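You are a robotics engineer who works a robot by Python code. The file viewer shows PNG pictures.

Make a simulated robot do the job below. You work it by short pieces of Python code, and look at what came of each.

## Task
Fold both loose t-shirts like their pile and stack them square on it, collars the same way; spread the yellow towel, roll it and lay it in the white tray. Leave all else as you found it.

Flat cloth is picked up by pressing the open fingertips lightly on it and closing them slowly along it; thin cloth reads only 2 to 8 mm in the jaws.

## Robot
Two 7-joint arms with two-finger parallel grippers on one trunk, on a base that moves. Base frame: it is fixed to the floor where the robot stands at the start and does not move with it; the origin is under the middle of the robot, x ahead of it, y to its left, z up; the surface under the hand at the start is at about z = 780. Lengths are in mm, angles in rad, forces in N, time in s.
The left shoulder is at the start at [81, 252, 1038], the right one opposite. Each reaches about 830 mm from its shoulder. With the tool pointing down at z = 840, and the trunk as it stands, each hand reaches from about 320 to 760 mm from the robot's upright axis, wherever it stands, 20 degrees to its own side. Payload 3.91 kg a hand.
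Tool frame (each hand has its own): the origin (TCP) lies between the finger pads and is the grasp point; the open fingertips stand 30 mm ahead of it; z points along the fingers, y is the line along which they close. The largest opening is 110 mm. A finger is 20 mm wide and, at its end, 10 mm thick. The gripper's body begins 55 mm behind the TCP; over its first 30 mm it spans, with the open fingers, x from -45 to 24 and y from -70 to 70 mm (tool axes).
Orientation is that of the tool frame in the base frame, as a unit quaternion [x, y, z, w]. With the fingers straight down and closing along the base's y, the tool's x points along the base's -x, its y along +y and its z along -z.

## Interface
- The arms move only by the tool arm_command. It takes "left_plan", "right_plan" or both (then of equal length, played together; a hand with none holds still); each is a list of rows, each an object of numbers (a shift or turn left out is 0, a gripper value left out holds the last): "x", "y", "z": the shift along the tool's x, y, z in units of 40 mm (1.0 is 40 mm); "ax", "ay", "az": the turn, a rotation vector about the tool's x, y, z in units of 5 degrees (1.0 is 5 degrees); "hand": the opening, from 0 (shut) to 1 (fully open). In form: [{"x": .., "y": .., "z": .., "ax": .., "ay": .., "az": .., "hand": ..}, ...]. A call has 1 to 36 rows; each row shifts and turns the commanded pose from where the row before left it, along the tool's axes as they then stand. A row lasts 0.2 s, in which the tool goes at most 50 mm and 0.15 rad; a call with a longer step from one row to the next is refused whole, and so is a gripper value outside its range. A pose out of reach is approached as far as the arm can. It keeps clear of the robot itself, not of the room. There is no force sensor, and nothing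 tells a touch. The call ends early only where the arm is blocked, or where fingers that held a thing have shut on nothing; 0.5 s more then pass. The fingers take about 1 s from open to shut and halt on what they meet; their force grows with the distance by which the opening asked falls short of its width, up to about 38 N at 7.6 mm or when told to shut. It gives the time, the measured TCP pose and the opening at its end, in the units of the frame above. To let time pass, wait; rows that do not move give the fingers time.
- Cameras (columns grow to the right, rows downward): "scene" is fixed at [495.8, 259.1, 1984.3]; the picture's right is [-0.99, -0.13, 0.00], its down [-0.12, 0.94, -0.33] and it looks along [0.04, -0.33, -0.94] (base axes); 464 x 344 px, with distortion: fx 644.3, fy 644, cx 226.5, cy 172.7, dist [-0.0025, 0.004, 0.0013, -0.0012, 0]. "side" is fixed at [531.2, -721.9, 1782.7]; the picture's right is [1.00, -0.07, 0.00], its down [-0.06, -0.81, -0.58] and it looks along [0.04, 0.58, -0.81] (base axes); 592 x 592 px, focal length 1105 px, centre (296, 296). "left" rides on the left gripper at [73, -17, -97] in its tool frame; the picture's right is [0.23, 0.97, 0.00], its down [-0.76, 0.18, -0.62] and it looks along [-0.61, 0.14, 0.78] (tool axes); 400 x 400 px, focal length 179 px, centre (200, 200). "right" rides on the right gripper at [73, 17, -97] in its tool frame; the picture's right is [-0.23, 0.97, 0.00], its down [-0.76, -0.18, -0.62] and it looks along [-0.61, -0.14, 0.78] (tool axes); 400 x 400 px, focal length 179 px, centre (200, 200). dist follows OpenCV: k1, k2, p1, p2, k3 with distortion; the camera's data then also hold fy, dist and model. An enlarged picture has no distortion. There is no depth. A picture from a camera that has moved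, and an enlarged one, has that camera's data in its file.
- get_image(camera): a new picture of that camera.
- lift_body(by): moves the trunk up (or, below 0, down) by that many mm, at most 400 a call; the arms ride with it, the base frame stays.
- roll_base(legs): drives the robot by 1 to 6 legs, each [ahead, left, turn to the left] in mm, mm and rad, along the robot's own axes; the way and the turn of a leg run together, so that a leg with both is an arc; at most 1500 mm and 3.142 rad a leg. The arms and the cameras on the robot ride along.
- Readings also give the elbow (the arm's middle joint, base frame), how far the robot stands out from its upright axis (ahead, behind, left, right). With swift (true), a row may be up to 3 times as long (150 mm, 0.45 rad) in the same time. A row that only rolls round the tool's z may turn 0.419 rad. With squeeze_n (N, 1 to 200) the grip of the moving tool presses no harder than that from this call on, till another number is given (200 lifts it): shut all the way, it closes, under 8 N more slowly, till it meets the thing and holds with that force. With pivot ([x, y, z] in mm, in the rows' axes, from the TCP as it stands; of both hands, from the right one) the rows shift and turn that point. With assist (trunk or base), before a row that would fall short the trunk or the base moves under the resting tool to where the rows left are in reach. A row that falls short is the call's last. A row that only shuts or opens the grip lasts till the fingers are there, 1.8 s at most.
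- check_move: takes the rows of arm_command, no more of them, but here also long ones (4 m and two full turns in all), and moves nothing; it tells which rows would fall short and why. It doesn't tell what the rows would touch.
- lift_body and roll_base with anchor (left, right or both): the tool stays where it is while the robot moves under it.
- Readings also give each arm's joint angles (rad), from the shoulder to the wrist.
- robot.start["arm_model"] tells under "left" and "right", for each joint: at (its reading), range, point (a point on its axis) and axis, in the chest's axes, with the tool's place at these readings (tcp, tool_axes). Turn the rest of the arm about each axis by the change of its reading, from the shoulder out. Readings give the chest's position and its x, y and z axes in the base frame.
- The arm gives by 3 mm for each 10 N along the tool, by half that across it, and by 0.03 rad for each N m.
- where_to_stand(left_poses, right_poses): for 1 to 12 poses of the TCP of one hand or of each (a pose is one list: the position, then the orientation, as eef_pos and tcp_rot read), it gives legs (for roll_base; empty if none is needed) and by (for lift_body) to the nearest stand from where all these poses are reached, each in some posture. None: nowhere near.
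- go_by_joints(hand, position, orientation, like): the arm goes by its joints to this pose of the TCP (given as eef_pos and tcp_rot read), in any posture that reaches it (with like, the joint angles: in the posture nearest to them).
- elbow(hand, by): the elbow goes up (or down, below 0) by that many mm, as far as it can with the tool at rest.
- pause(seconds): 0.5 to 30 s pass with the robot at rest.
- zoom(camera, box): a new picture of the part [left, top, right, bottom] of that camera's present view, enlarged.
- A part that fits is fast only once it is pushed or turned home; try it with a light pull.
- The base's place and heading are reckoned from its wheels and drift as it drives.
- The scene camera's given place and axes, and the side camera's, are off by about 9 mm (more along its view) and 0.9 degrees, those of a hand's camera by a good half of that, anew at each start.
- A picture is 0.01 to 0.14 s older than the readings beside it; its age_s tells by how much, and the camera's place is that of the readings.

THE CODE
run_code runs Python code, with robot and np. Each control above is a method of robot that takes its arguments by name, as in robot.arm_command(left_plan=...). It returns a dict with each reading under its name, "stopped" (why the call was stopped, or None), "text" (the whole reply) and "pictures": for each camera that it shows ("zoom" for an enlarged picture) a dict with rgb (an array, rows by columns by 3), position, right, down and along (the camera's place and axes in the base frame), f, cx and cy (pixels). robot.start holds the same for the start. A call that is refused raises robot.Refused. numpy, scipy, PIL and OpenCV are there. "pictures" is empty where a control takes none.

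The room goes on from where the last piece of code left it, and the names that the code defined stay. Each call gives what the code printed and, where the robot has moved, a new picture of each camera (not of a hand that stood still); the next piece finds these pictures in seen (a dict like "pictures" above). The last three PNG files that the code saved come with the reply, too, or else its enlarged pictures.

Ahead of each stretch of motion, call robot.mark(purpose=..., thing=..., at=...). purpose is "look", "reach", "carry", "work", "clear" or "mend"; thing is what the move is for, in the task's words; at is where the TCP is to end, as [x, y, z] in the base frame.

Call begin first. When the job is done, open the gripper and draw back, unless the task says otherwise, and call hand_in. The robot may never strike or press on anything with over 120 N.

Request:
begin()

```text
The code runs in /workdir/runs/start0.
time: 0.0
left_eef_pos: [562.1, 192.5, 1045.1]
left_tcp_rot: [0.004, 1.0, -0.001, -0.001]
left_gripper_width: 109.9
left_joint angles: [2.653, 0.56, -1.74, 1.426, 1.972, -1.73, 0.853]
left_elbow: [345.0, 403.9, 1174.9]
right_eef_pos: [378.5, -209.1, 1007.6]
right_tcp_rot: [-0.001, 1.0, 0.002, -0.003]
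right_gripper_width: 109.9
right_joint angles: [2.646, 0.915, -1.569, 2.211, -1.089, 1.696, -1.813]
right_elbow: [281.0, -498.0, 1144.9]
trunk travel left (down, up): [-299.0, 215.0]
robot x, y, heading: [1.8, 0.2, -0.002]
stands out: [620.0, 320.0, 480.0, 560.0]
chest position: [64.3, 0.1, 1049.4]
chest axes: [[0.8325, 0.0, -0.5541], [0.0, 1.0, 0.0], [0.5541, 0.0, 0.8325]]
at 0 s; pictures: scene, right, left, side
```

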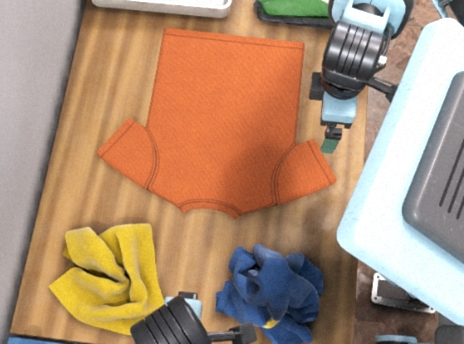

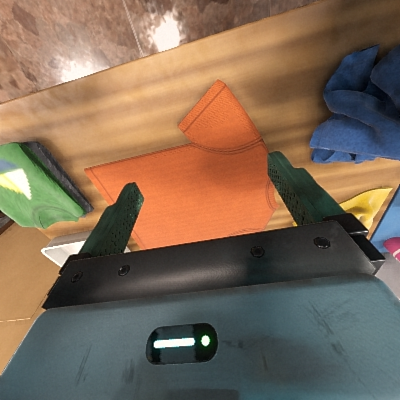

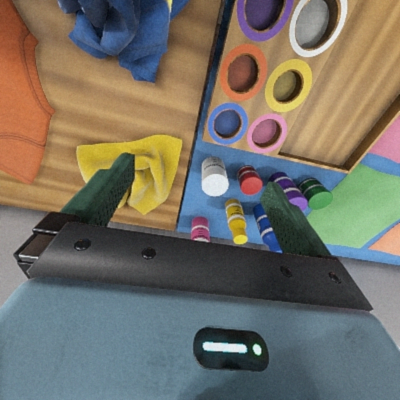

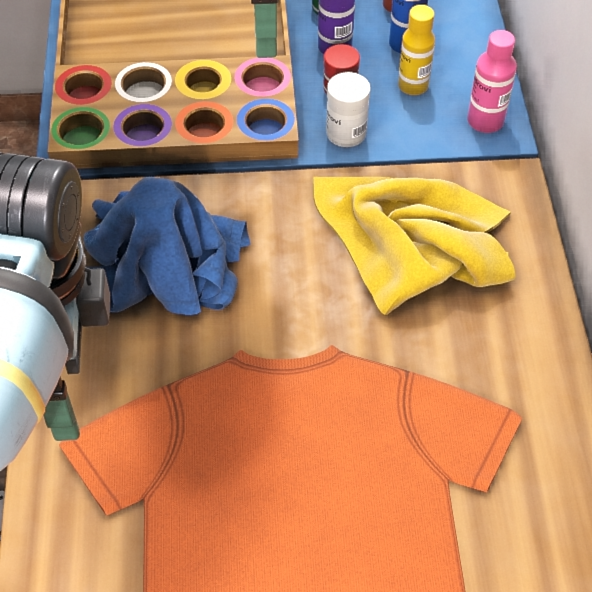

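```python
import numpy as np, cv2
from PIL import Image
s=robot.start
print(s.keys())
for k,v in s['pictures'].items():
    print(k,{a:(b if a!='rgb' else b.shape) for a,b in v.items()})
print(s['arm_model'])
print(s['text'])
for k in ['scene','right','left']:
    im=Image.fromarray(s['pictures'][k]['rgb']); im.resize((im.width*3,im.height*3),Image.LANCZOS).save(k+'.png')
```

```text
dict_keys(['stopped', 'text', 'time', 'left_eef_pos', 'left_tcp_rot', 'left_gripper_width', 'left_joint angles', 'left_elbow', 'right_eef_pos', 'right_tcp_rot', 'right_gripper_width', 'right_joint angles', 'right_elbow', 'trunk travel left (down, up)', 'robot x, y, heading', 'stands out', 'chest position', 'chest axes', 'pictures', 'arm_model'])
scene {'position': array([ 495.8,  259.1, 1984.3]), 'right': array([-0.9917, -0.1284,  0.    ]), 'down': array([-0.1212,  0.9364, -0.3293]), 'along': array([ 0.0423, -0.3266, -0.9442]), 'f': 644.3, 'cx': 226.5, 'cy': 172.7, 'fy': 644.0, 'dist': array([-0.0025,  0.004 ,  0.0013, -0.0012,  0.    ]), 'model': 'radial', 'age_s': 0.104, 'rgb': (344, 464, 3)}
right {'position': array([ 305.2, -192.1, 1106. ]), 'right': array([0.2263, 0.974 , 0.0025]), 'down': array([ 0.7667, -0.1797,  0.6162]), 'along': array([ 0.6006, -0.1375, -0.7876]), 'f': 178.9, 'cx': 200.0, 'cy': 200.0, 'age_s': 0.048, 'rgb': (400, 400, 3)}
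left {'position': array([ 488.4,  177.6, 1142.4]), 'right': array([-2.196e-01,  9.756e-01, -7.000e-04]), 'down': array([0.7655, 0.1727, 0.6197]), 'along': array([ 0.6047,  0.1355, -0.7847]), 'f': 178.9, 'cx': 200.0, 'cy': 200.0, 'age_s': 0.043, 'rgb': (400, 400, 3)}
side {'position': array([ 531.2, -721.9, 1782.7]), 'right': array([ 0.9975, -0.07  ,  0.    ]), 'down': array([-0.0568, -0.8092, -0.5848]), 'along': array([ 0.0409,  0.5834, -0.8112]), 'f': 1104.7, 'cx': 296.0, 'cy': 296.0, 'age_s': 0.082, 'rgb': (592, 592, 3)}
{'left': {'at': [2.6529, 0.55955, -1.74027, 1.42506, 1.9724, -1.7291, 0.85416], 'range': [[-1.15192, 2.96706], [-0.40143, 2.56563], [-2.56563, 2.56563], [0.03491, 2.51327], [-2.86234, 2.86234], [-2.00713, 2.00713], [-3.00197, 3.00197]], 'point': [[20.0, 182.0, 0.0], [20.0, 252.0, 0.0], [59.7, 305.0, 74.7], [164.3, 403.6, 260.5], [218.4, 349.3, 329.0], [312.0, 192.7, 430.7], [342.4, 192.7, 384.9]], 'axis': [[0.0, -1.0, 0.0], [-0.8829, 0.0, 0.4695], [-0.3979, -0.5308, -0.7483], [0.8282, 0.143, -0.5418], [-0.4482, 0.7495, -0.4873], [-0.6334, -0.6509, -0.4185], [-0.5523, 0.0014, 0.8336]], 'slides': [False, False, False, False, False, False, False], 'tcp': [417.0, 192.5, 272.4], 'tool_axes': [[-0.8336, 0.0078, -0.5523], [0.0073, 1.0, 0.0031], [0.5523, -0.0014, -0.8336]]}, 'right': {'at': [2.64627, 0.91525, -1.56853, 2.21203, -1.08943, 1.69646, -1.81322], 'range': [[-1.15192, 2.96706], [-0.40143, 2.56563], [-2.56563, 2.56563], [0.03491, 2.51327], [-2.86234, 2.86234], [-2.00713, 2.00713], [-3.00197, 3.00197]], 'point': [[20.0, -182.0, 0.0], [20.0, -252.0, 0.0], [48.9, -331.1, 53.5], [127.7, -497.5, 199.5], [153.9, -411.0, 248.4], [180.4, -209.9, 298.3], [210.6, -209.6, 252.3]], 'axis': [[0.0, -1.0, 0.0], [0.8798, 0.0, -0.4753], [0.2898, -0.7927, 0.5364], [-0.8806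, -0.0014, 0.4738], [0.127, 0.9627, 0.2389], [-0.8123, 0.2392, -0.532], [0.5489, 0.0048, -0.8359]], 'slides': [False, False, False, False, False, False, False], 'tcp': [284.7, -209.0, 139.5], 'tool_axes': [[-0.8359, -0.0009, -0.5489], [-0.0034, 1.0, 0.0035], [0.5489, 0.0048, -0.8359]]}}
time: 0.0
left_eef_pos: [562.1, 192.5, 1045.1]
left_tcp_rot: [0.004, 1.0, -0.001, -0.001]
left_gripper_width: 109.9
left_joint angles: [2.653, 0.56, -1.74, 1.426, 1.972, -1.73, 0.853]
left_elbow: [345.0, 403.9, 1174.9]
right_eef_pos: [378.5, -209.1, 1007.6]
right_tcp_rot: [-0.001, 1.0, 0.002, -0.003]
right_gripper_width: 109.9
right_joint angles: [2.646, 0.915, -1.569, 2.211, -1.089, 1.696, -1.813]
right_elbow: [281.0, -498.0, 1144.9]
trunk travel left (down, up): [-299.0, 215.0]
robot x, y, heading: [1.8, 0.2, -0.002]
stands out: [620.0, 320.0, 480.0, 560.0]
chest position: [64.3, 0.1, 1049.4]
chest axes: [[0.8325, 0.0, -0.5541], [0.0, 1.0, 0.0], [0.5541, 0.0, 0.8325]]
at 0 s; pictures: scene.png, right.png, left.png
```

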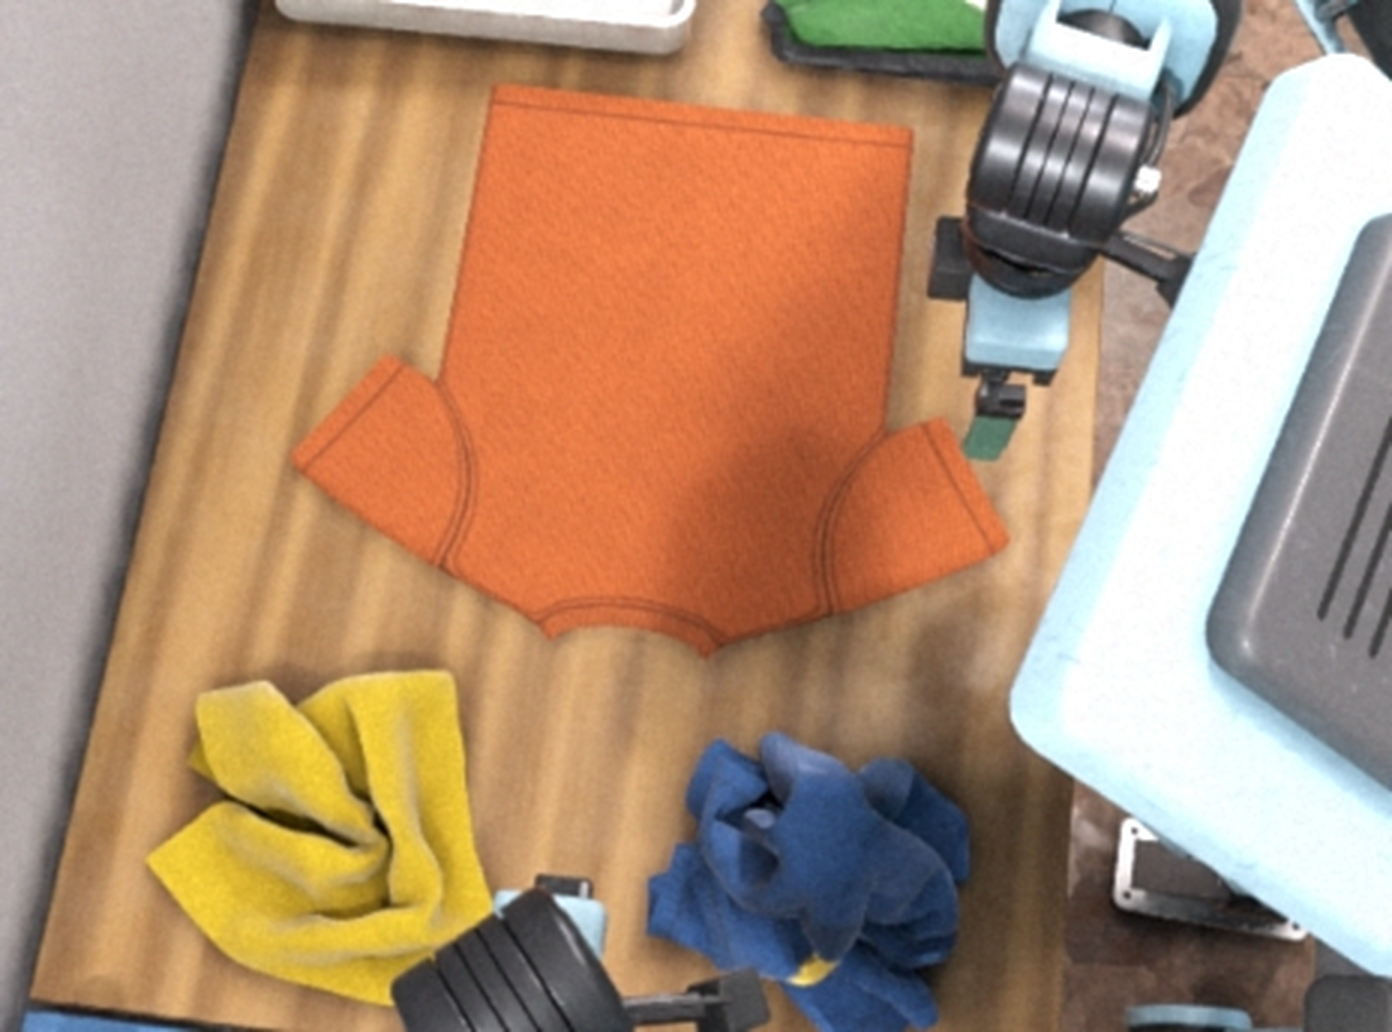

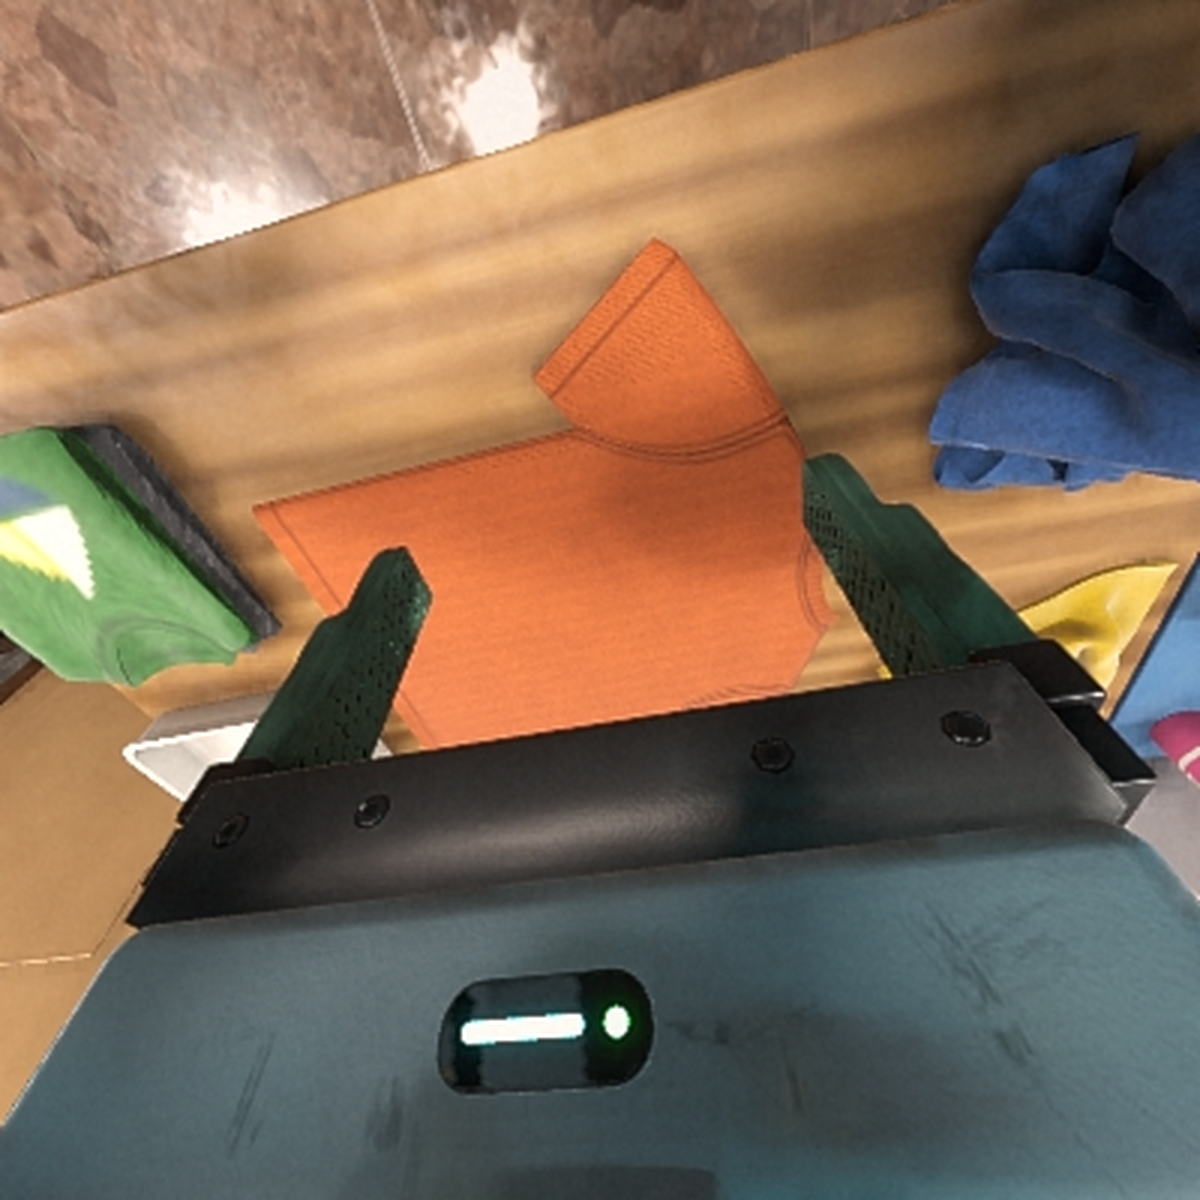

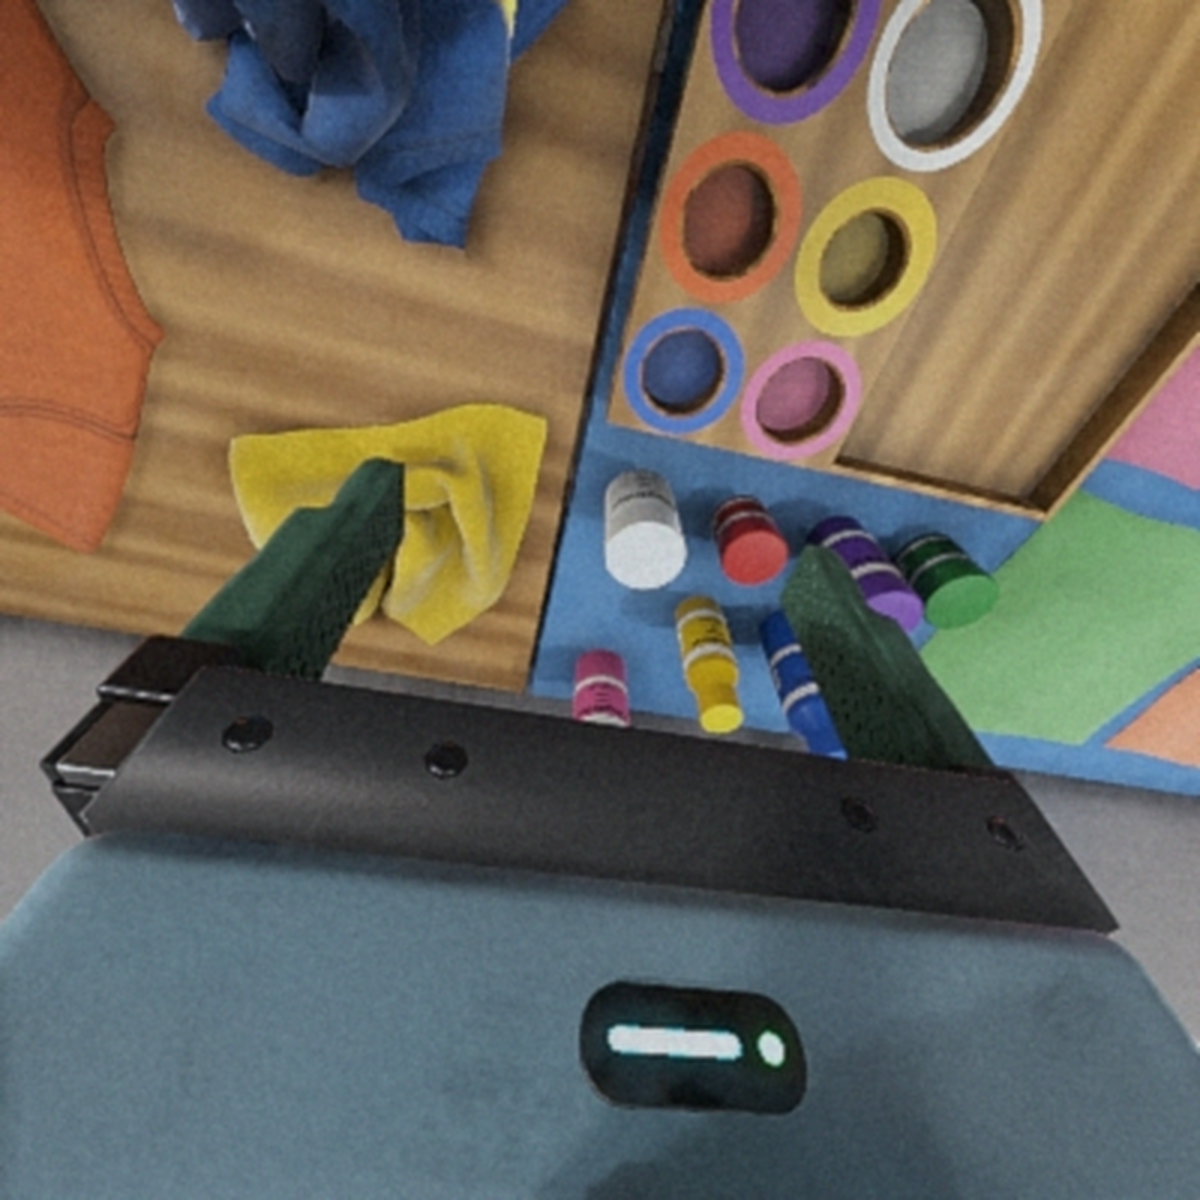

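```python
from scipy.spatial.transform import Rotation as Rot
from PIL import ImageDraw
def proj(c,P):
    P=np.asarray(P,float); d=P-c['position']
    z=d@c['along']; x=d@c['right']/z; y=d@c['down']/z
    if c.get('dist') is not None:
        k1,k2,p1,p2,k3=c['dist']; r2=x*x+y*y
        f=1+k1*r2+k2*r2*r2+k3*r2**3
        x,y=x*f+2*p1*x*y+p2*(r2+2*x*x), y*f+p1*(r2+2*y*y)+2*p2*x*y
    return np.stack([c['cx']+c['f']*x, c['cy']+c.get('fy',c['f'])*y],-1), z
def ray(c,u,v):
    x=(u-c['cx'])/c['f']; y=(v-c['cy'])/c.get('fy',c['f'])
    if c.get('dist') is not None:
        x0,y0=x,y
        k1,k2,p1,p2,k3=c['dist']
        for _ in range(5):
            r2=x*x+y*y; f=1+k1*r2+k2*r2*r2
            x=(x0-(2*p1*x*y+p2*(r2+2*x*x)))/f; y=(y0-(p1*(r2+2*y*y)+2*p2*x*y))/f
    d=c['along']+x*c['right']+y*c['down']
    return d/np.linalg.norm(d)
def bp(c,u,v,z=780):
    d=ray(c,u,v); return c['position']+d*(z-c['position'][2])/d[2]
def tri(obs):
    A=np.zeros((3,3));b=np.zeros(3)
    for c,u,v in obs:
        d=ray(c,u,v);M=np.eye(3)-np.outer(d,d);A+=M;b+=M@c['position']
    p=np.linalg.solve(A,b)
    return p,[np.linalg.norm(np.cross(p-c['position'],ray(c,u,v))) for c,u,v in obs]
def ortho(c,xr=(250,950),yr=(-900,250),z=780,s=1.0,grid=50,fn=None):
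    # picture: up = +x, left = +y
    xs=np.arange(xr[1],xr[0],-1/s); ys=np.arange(yr[1],yr[0],-1/s)
    X,Y=np.meshgrid(xs,ys,indexing='ij')
    uv,zz=proj(c,np.stack([X,Y,np.full_like(X,z)],-1))
    uv=uv-0.5
    uv[zz<=0]=-1e4
    im=cv2.remap(c['rgb'],uv[...,0].astype('f4'),uv[...,1].astype('f4'),cv2.INTER_CUBIC)
    I=Image.fromarray(im)
    if grid:
        d=ImageDraw.Draw(I,'RGBA')
        for x in range(int(np.ceil(xr[0]/grid))*grid,int(xr[1])+1,grid):
            r=(xr[1]-x)*s; d.line([(0,r),(I.width,r)],fill=(255,255,255,90 if x%(2*grid)==0 else 40)); d.text((2,r-10),str(x),fill=(0,255,255,255))
        for y in range(int(np.ceil(yr[0]/grid))*grid,int(yr[1])+1,grid):
            q=(yr[1]-y)*s; d.line([(q,0),(q,I.height)],fill=(255,255,255,90 if y%(2*grid)==0 else 40)); d.text((q+2,2),str(y),fill=(0,255,255,255))
    if fn: I.save(fn)
    return I
P0=s['pictures']
ortho(P0['scene'],fn='a.png',s=1.2);ortho(P0['side'],fn='b.png',s=1.2);ortho(P0['right'],xr=(150,950),yr=(-1100,250),fn='c.png')
```

```text
at 0 s; pictures: a.png, b.png, c.png
```

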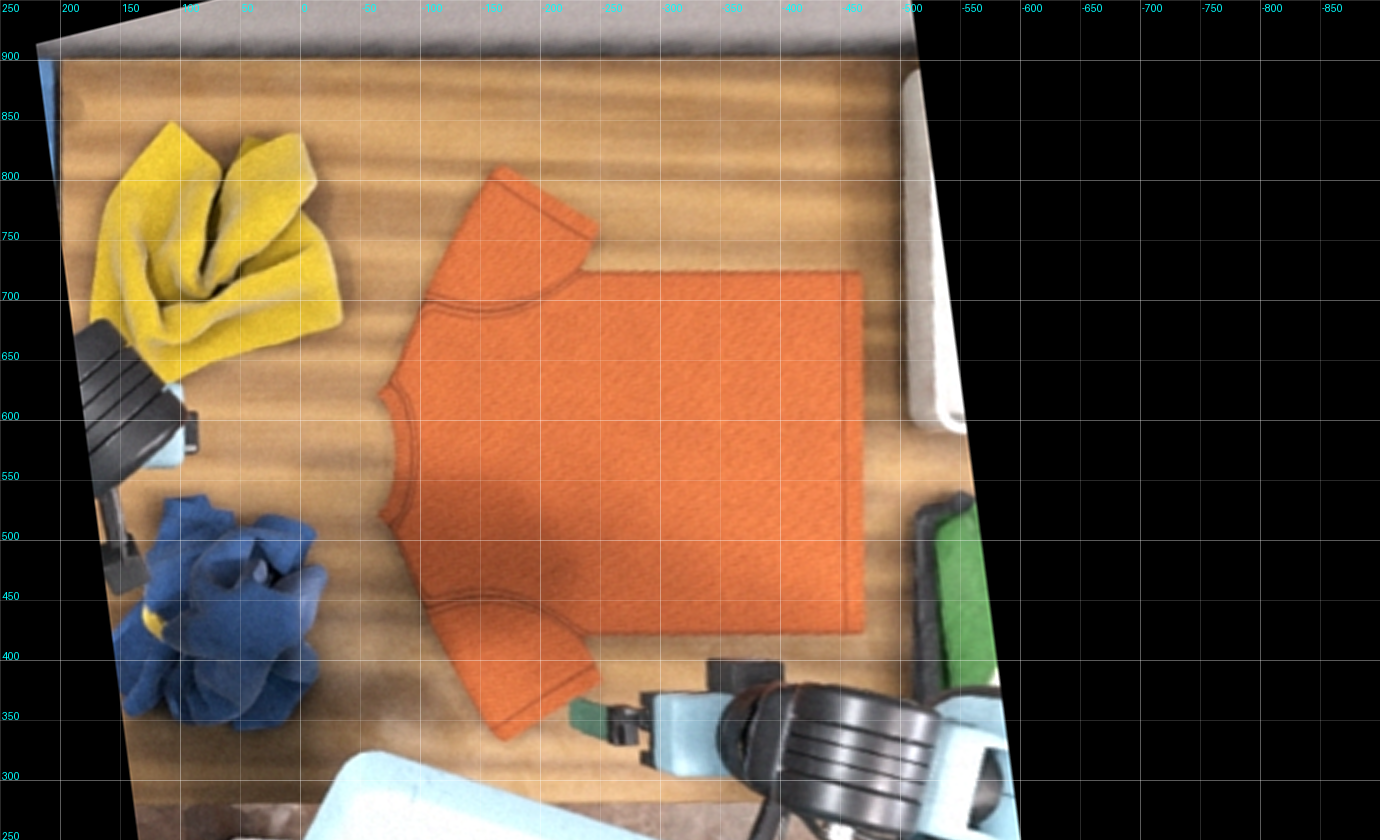

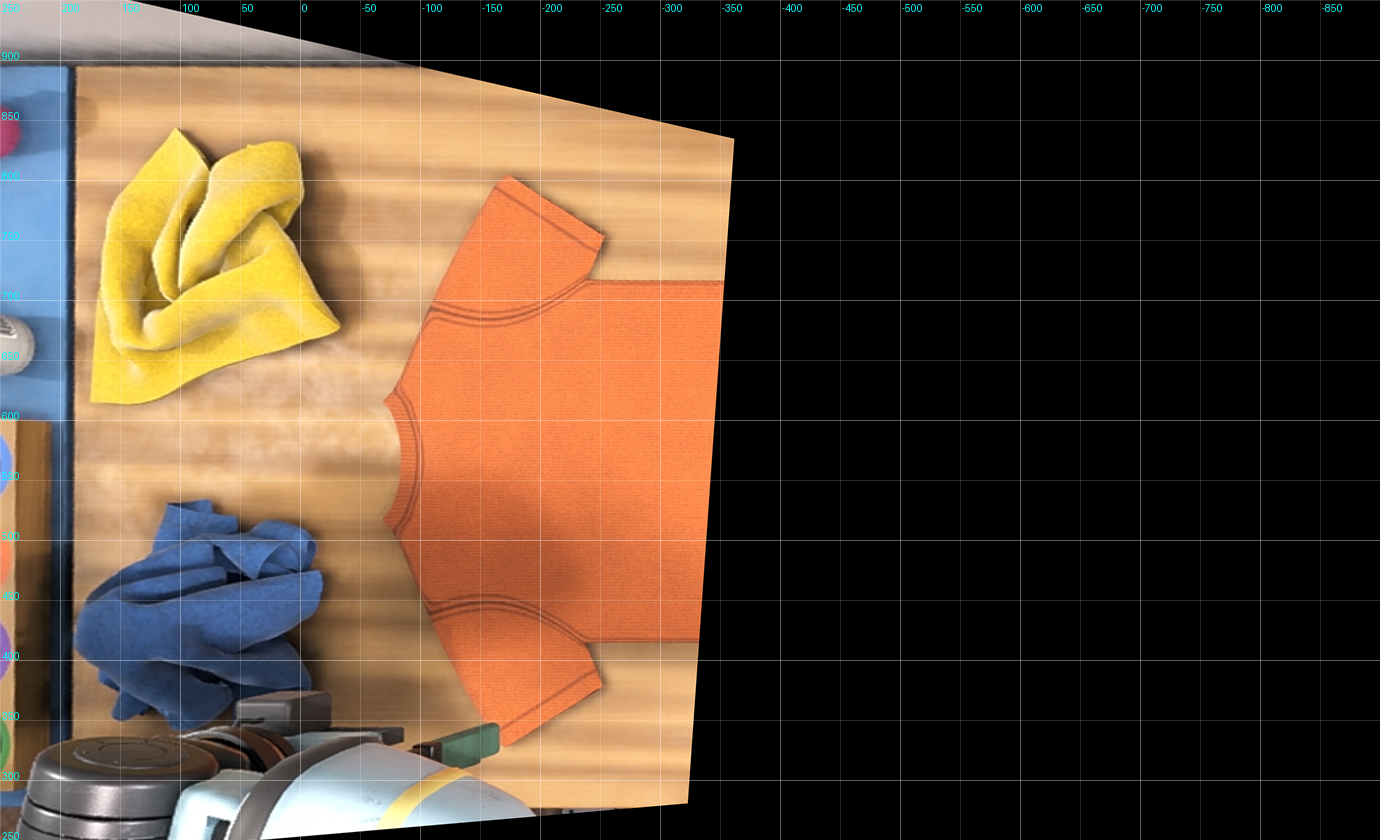

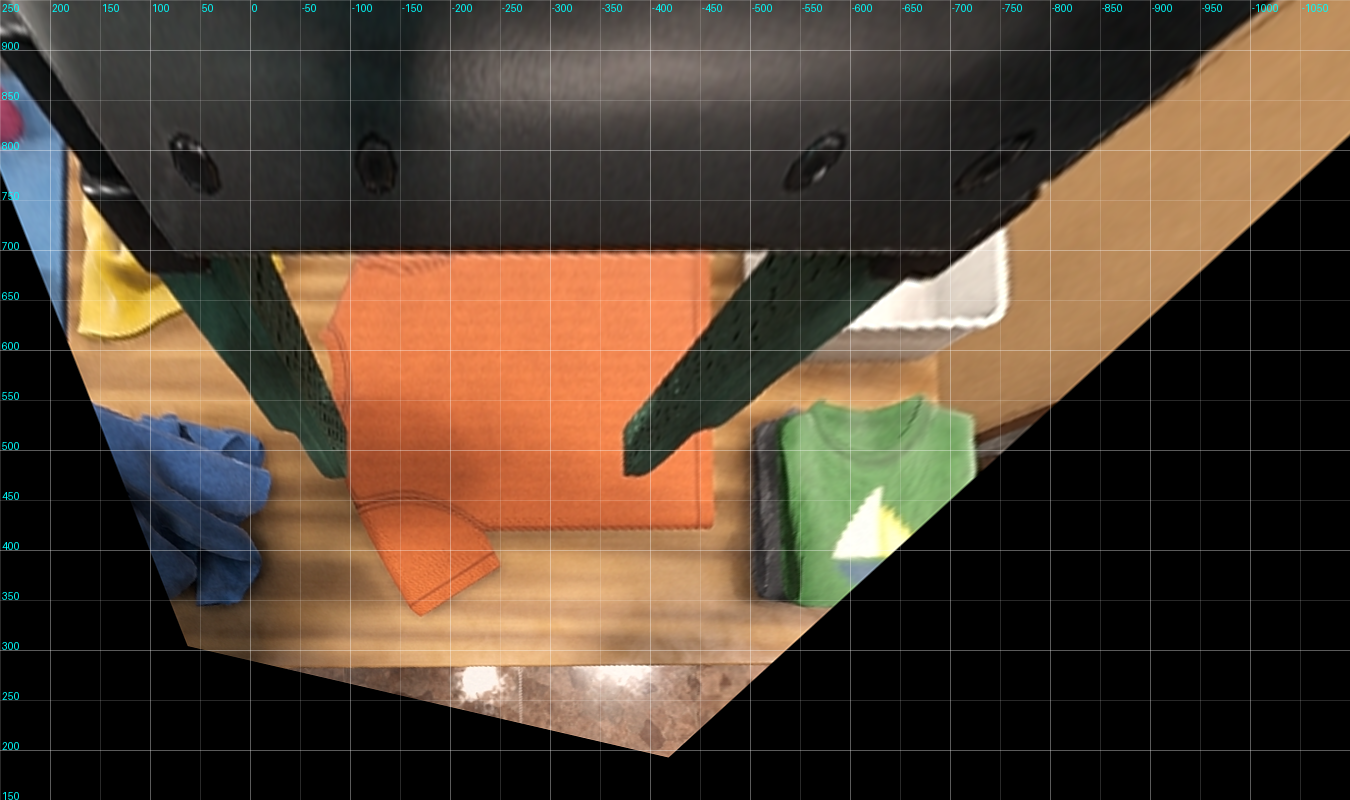

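```python
r=robot.zoom(camera='right',box=[0,125,120,245]); z1=r['pictures']['zoom']; print({a:(b if a!='rgb' else b.shape) for a,b in z1.items()})
Image.fromarray(z1['rgb']).save('a.png')
r=robot.zoom(camera='scene',box=[230,0,350,60]); z2=r['pictures']['zoom'];Image.fromarray(z2['rgb']).save('b.png')
r=robot.zoom(camera='scene',box=[205,224,335,344]); z3=r['pictures']['zoom'];Image.fromarray(z3['rgb']).save('c.png')
```

```text
{'position': array([ 305.2, -192.1, 1106. ]), 'right': array([0.2263, 0.974 , 0.0025]), 'down': array([ 0.7667, -0.1797,  0.6162]), 'along': array([ 0.6006, -0.1375, -0.7876]), 'f': 596.3, 'cx': 666.7, 'cy': 250.0, 'age_s': 0.048, 'rgb': (400, 400, 3)}
at 0 s; pictures: a.png, b.png, c.png
```

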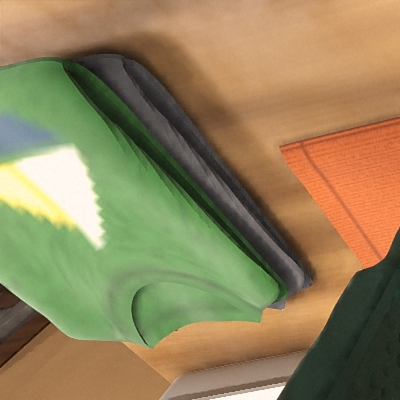

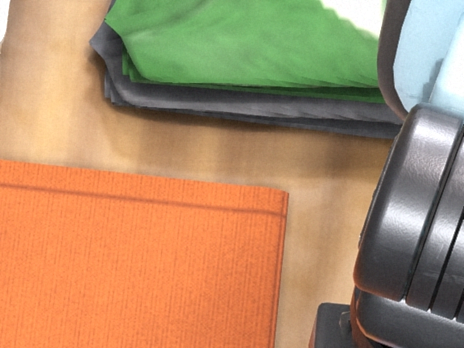

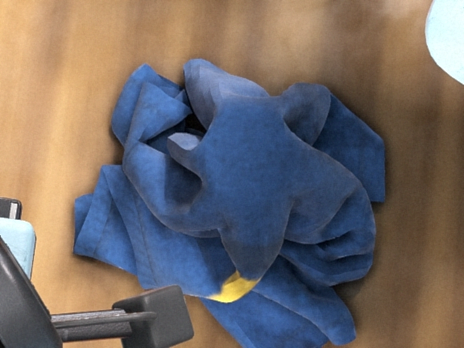

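```python
def Z(cam,box,fn=None,k=2):
    z=robot.zoom(camera=cam,box=[int(b) for b in box])['pictures']['zoom']
    if fn:
        im=Image.fromarray(z['rgb']); im.resize((im.width*k,im.height*k),Image.LANCZOS).save(fn)
    return z
za=Z('right',[0,130,66,196],'a.png');zb=Z('right',[30,175,96,241],'b.png');zc=Z('scene',[245,0,323,58],'c.png')
```

```text
at 0 s; pictures: a.png, b.png, c.png
```

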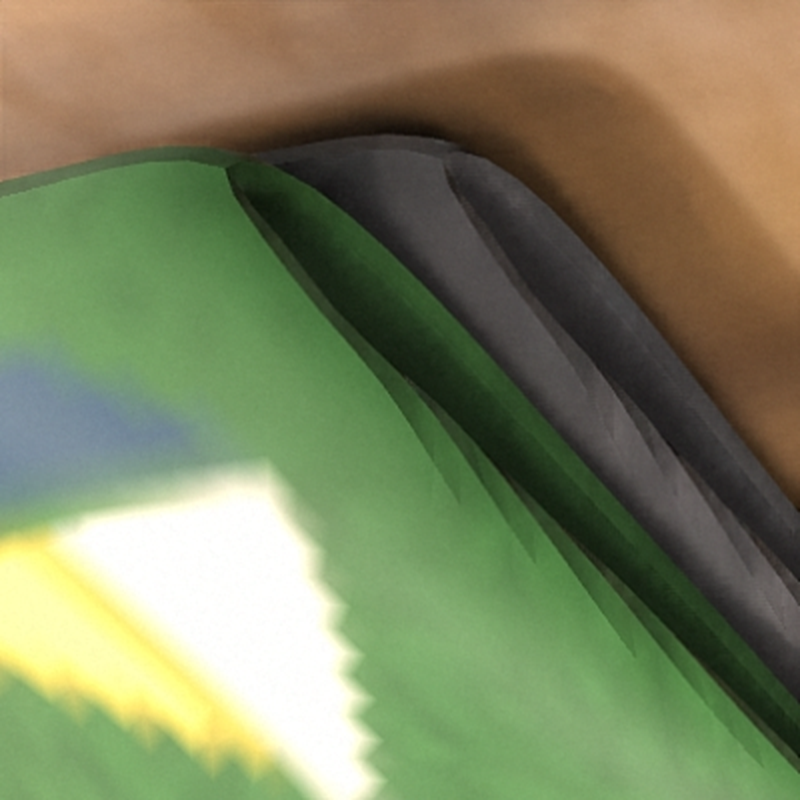

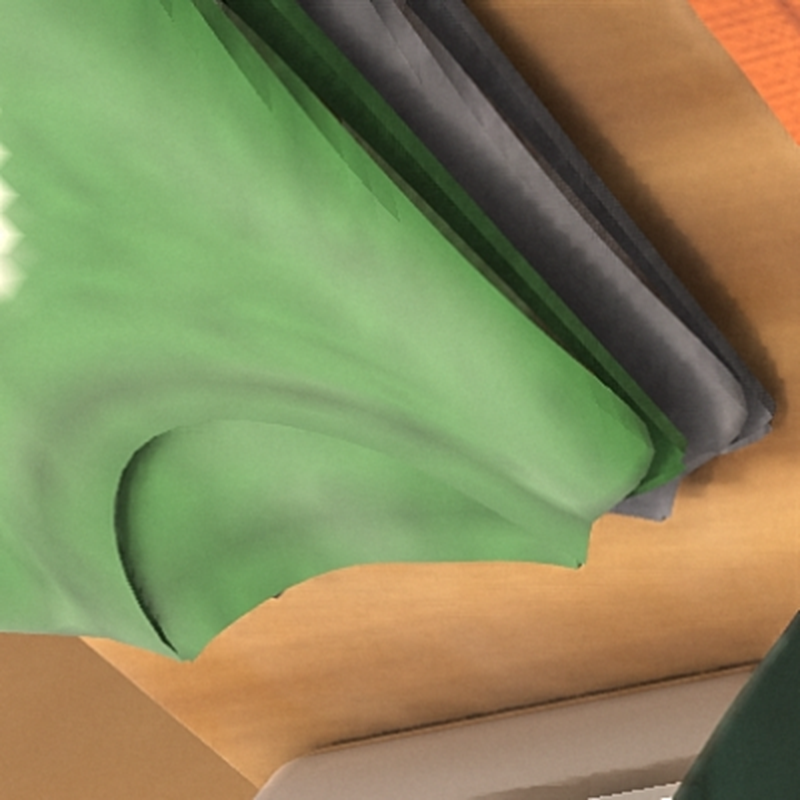

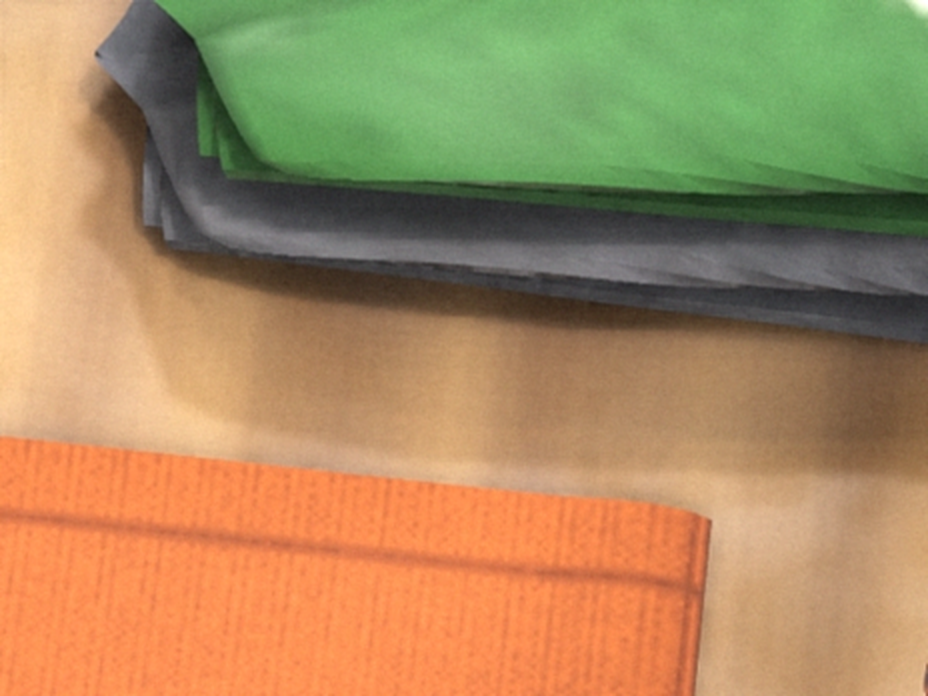

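```python
AM=s['arm_model']
def fk(h,q):
    m=AM[h]; R=np.eye(3); t=np.zeros(3); axs=[];pts=[]
    for i in range(7):
        a=np.array(m['axis'][i]);a=a/np.linalg.norm(a);p=np.array(m['point'][i])
        axs.append(R@a);pts.append(R@p+t)
        Ri=Rot.from_rotvec(a*(q[i]-m['at'][i])).as_matrix()
        t=R@(p-Ri@p)+t;R=R@Ri
    return R@np.array(m['tcp'])+t, R@np.array(m['tool_axes']).T, np.array(axs), np.array(pts)
ST=dict(s)
def chest(st=None):
    st=st or ST
    return np.array(st['chest position']),np.array(st['chest axes']).T
for h in ['left','right']:
    c,C=chest(); p,R,_,pts=fk(h,ST[h+'_joint angles']); print(c+C@p,ST[h+'_eef_pos']); print(np.round(C@R,2)); print(np.round(c+pts@C.T))
def ik(h,p,R,q0,ch=None,it=100):
    c,C=ch or chest(); pt=C.T@(np.array(p)-c); Rt=C.T@R; q=np.array(q0,float); rg=np.array(AM[h]['range'])
    for k in range(it):
        pp,RR,ax,pts=fk(h,q)
        e=np.r_[(pt-pp)/300,Rot.from_matrix(Rt@RR.T).as_rotvec()]
        if np.linalg.norm(e)<1e-3: break
        J=np.vstack([np.cross(ax,pp-pts).T/300,ax.T])
        free=np.ones(7)
        for _ in range(3):
            Jf=J*free; dq=Jf.T@np.linalg.solve(Jf@Jf.T+2e-3*np.eye(6),e)
            bad=((q+dq>rg[:,1]-.03)&(dq>0)&(q>rg[:,1]-.05))|((q+dq<rg[:,0]+.03)&(dq<0)&(q<rg[:,0]+.05))
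            if not bad.any():break
            free[bad]=0
        dq*=min(1,0.3/np.abs(dq).max()); q=np.clip(q+dq,rg[:,0]+.03,rg[:,1]-.03)
    return q,np.linalg.norm(e[:3])*300,np.linalg.norm(e[3:])
RD=np.diag([-1.,1,-1])
def rz(d): return Rot.from_euler('z',d,degrees=True).as_matrix()
def ry(d): return Rot.from_euler('y',d,degrees=True).as_matrix()
def rx(d): return Rot.from_euler('x',d,degrees=True).as_matrix()
def ori(yaw=0,pitch=0,roll=0):
    # pitch>0: fingers point ahead (+x of the yawed frame); roll>0: fingers point to the left
    return rz(yaw)@ry(-pitch)@rx(roll)@RD
print(ori(0,30)[:,2],ori(0,0,30)[:,2])
# reach map at the table
for h,y in [('left',80),('right',-190)]:
    for pit in [45,30,0,-30,-45]:
        ok=[]
        for x in range(280,900,20):
            R=ori(0,pit); q,e,er=ik(h,np.array([x,y,782])-30*R[:,2],R,ST[h+'_joint angles'])
            if e<2 and er<.02: ok.append(x)
        print(h,pit,ok[:1],ok[-1:],len(ok))
```

```text
[ 562.15246067  192.78183076 1045.14866854] [562.1, 192.5, 1045.1]
[[-1.    0.01 -0.  ]
 [ 0.01  1.   -0.  ]
 [ 0.   -0.   -1.  ]]
[[  81.  182. 1038.]
 [  81.  252. 1038.]
 [ 155.  305. 1079.]
 [ 345.  404. 1175.]
 [ 428.  349. 1202.]
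 [ 562.  193. 1235.]
 [ 562.  193. 1180.]]
[ 378.79067887 -208.80361946 1007.71477004] [378.5, -209.1, 1007.6]
[[-1.    0.   -0.01]
 [ 0.    1.    0.01]
 [ 0.01  0.01 -1.  ]]
[[  81. -182. 1038.]
 [  81. -252. 1038.]
 [ 135. -331. 1067.]
 [ 281. -497. 1145.]
 [ 330. -411. 1171.]
 [ 380. -210. 1198.]
 [ 380. -209. 1143.]]
[ 0.5        0.        -0.8660254] [ 0.         0.5       -0.8660254]
left 45 [420] [840] 22
left 30 [380] [800] 22
left 0 [280] [700] 22
left -30 [280] [580] 16
left -45 [280] [520] 13
right 45 [480] [860] 20
right 30 [440] [820] 20
right 0 [340] [720] 20
right -30 [280] [600] 17
right -45 [280] [540] 14
at 0 s; pictures: none, as the robot has not moved
```

```python
z=Z('scene',[310,200,464,344],'a.png')
z=Z('scene',[310,0,464,130],'b.png')
def quat(R): return Rot.from_matrix(R).as_quat().tolist()
def pose(tip,R): return (np.array(tip,float)-30*R[:,2]).tolist()+quat(R)
for L,Rr in [([pose([785,-183,780],ori(0,0)),pose([360,-183,780],ori(0,30))],[pose([710,-450,780],ori(0,0)),pose([430,-450,780],ori(0,30))]),
             ([pose([785,-183,780],ori(0,20))],[pose([710,-450,780],ori(0,0))]),
             ([pose([820,-0,780],ori(0,0))],[pose([820,-300,780],ori(0,0))])]:
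    r=robot.where_to_stand(left_poses=L,right_poses=Rr); print(r['text'])
```

```text
legs: None
by: None
legs: [[225.0, -225.0, 0.0]]
by: 0.0
legs: [[300.0, -225.0, 0.0]]
by: 100.0
at 0 s; pictures: scene, side, a.png, b.png
```

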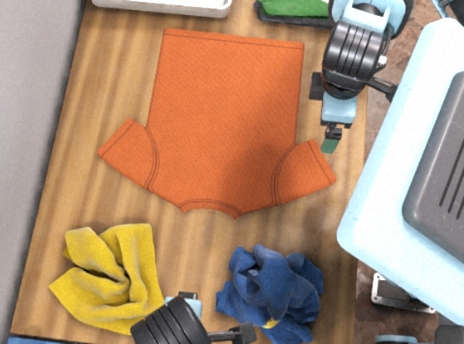

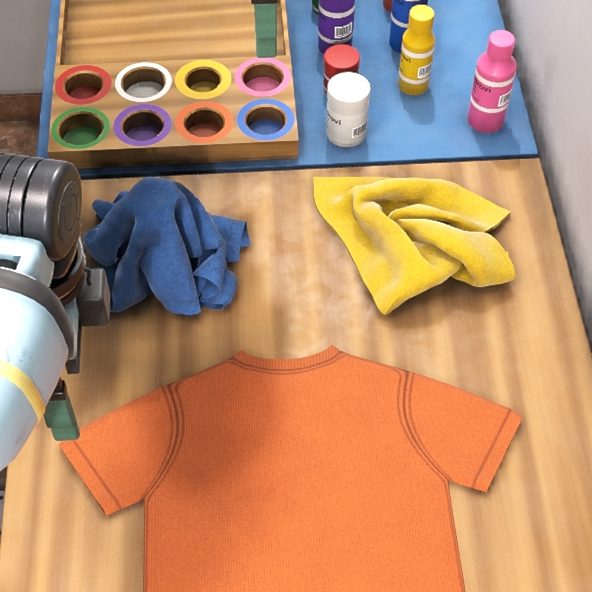

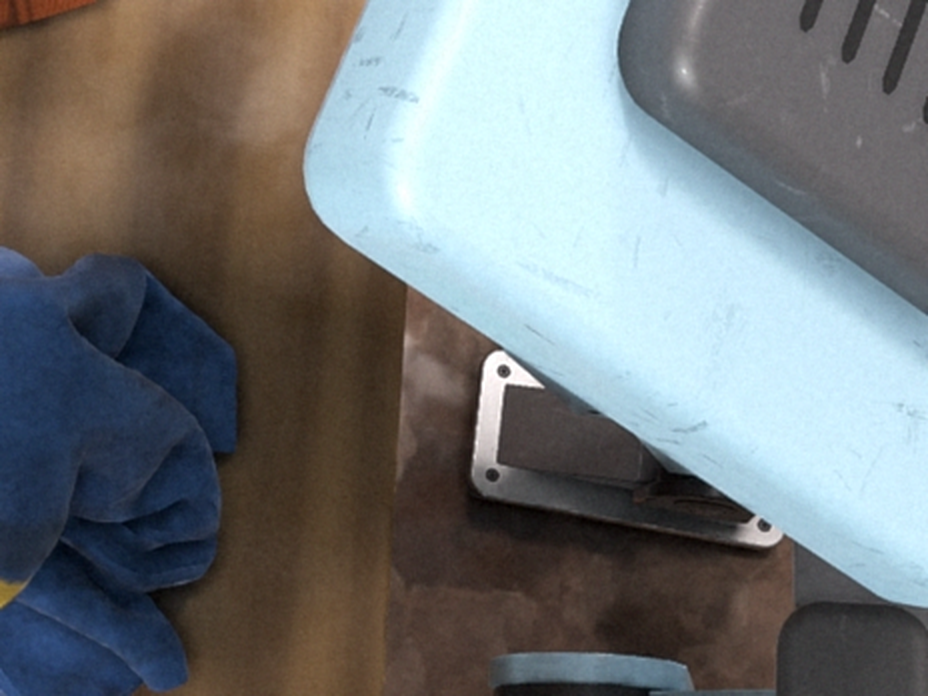

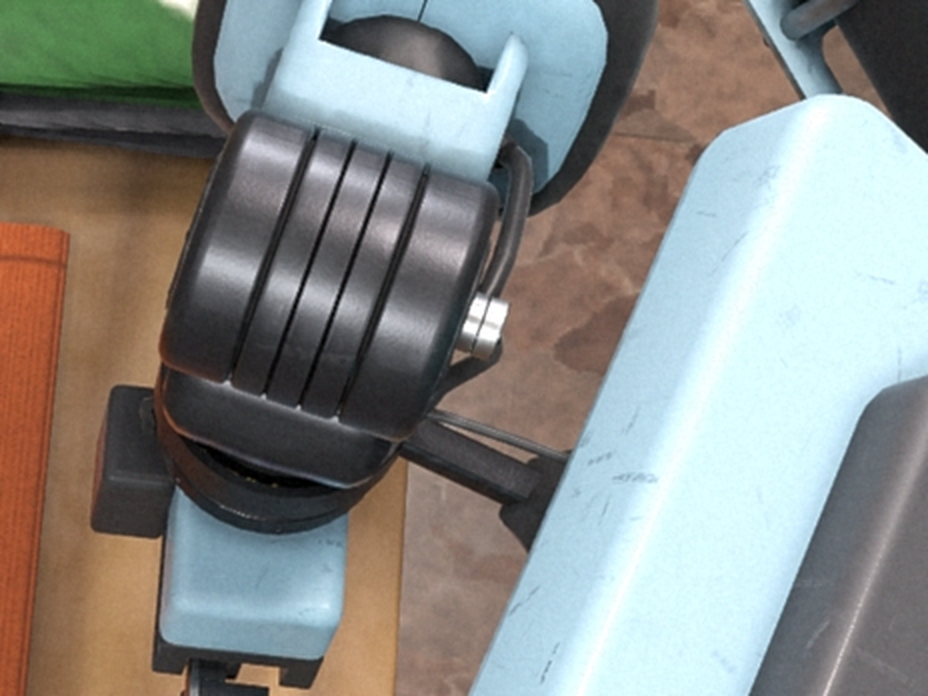

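```python
c0,C0=chest()
def prange(h,x,y,bx,by,yaw=0,z=782):
    ch=(c0+np.array([bx,by,0]),C0); ok=[]
    q0,_,_=ik(h,[bx+500,y,850],ori(yaw,0),ST[h+'_joint angles'],ch)
    for pit in range(-55,60,5):
        R=ry(-pit)@ori(yaw,0); q,e,er=ik(h,np.array([x,y,z])-30*R[:,2],R,q0,ch,60)
        if e<2 and er<.02: ok.append(pit)
    return (ok[0],ok[-1]) if ok else None
for bx in [0,50,100,150,200]:
    print(bx,'L',[(x,prange('left',x,-183,bx,-310)) for x in (355,615,785,525)])
    print(bx,'R',[(x,prange('right',x,-440,bx,-310)) for x in (430,540,710,600)])
zs=Z('scene',[90,100,210,220],'a.png');zs2=Z('scene',[230,110,350,230],'b.png'); zs3=Z('side',[0,340,250,590],'c.png')
```

```text
0 L [(355, (-55, 10)), (615, (-25, 55)), (785, (20, 55)), (525, (-45, 55))]
0 R [(430, (-55, 35)), (540, (-45, 55)), (710, (0, 55)), (600, (-30, 55))]
50 L [(355, (-55, -5)), (615, (-40, 55)), (785, (10, 55)), (525, (-55, 55))]
50 R [(430, (-55, 15)), (540, (-55, 55)), (710, (-10, 55)), (600, (-40, 55))]
100 L [(355, (-55, -15)), (615, (-50, 55)), (785, (-5, 55)), (525, (-55, 30))]
100 R [(430, (-55, 5)), (540, (-55, 40)), (710, (-25, 55)), (600, (-55, 55))]
150 L [(355, (-55, -30)), (615, (-55, 55)), (785, (-20, 55)), (525, (-55, 15))]
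150 R [(430, (-55, -10)), (540, (-55, 20)), (710, (-40, 55)), (600, (-55, 45))]
200 L [(355, (-55, -40)), (615, (-55, 30)), (785, (-30, 55)), (525, (-55, 0))]
200 R [(430, (-55, -25)), (540, (-55, 5)), (710, (-50, 55)), (600, (-55, 25))]
at 0 s; pictures: a.png, b.png, c.png
```

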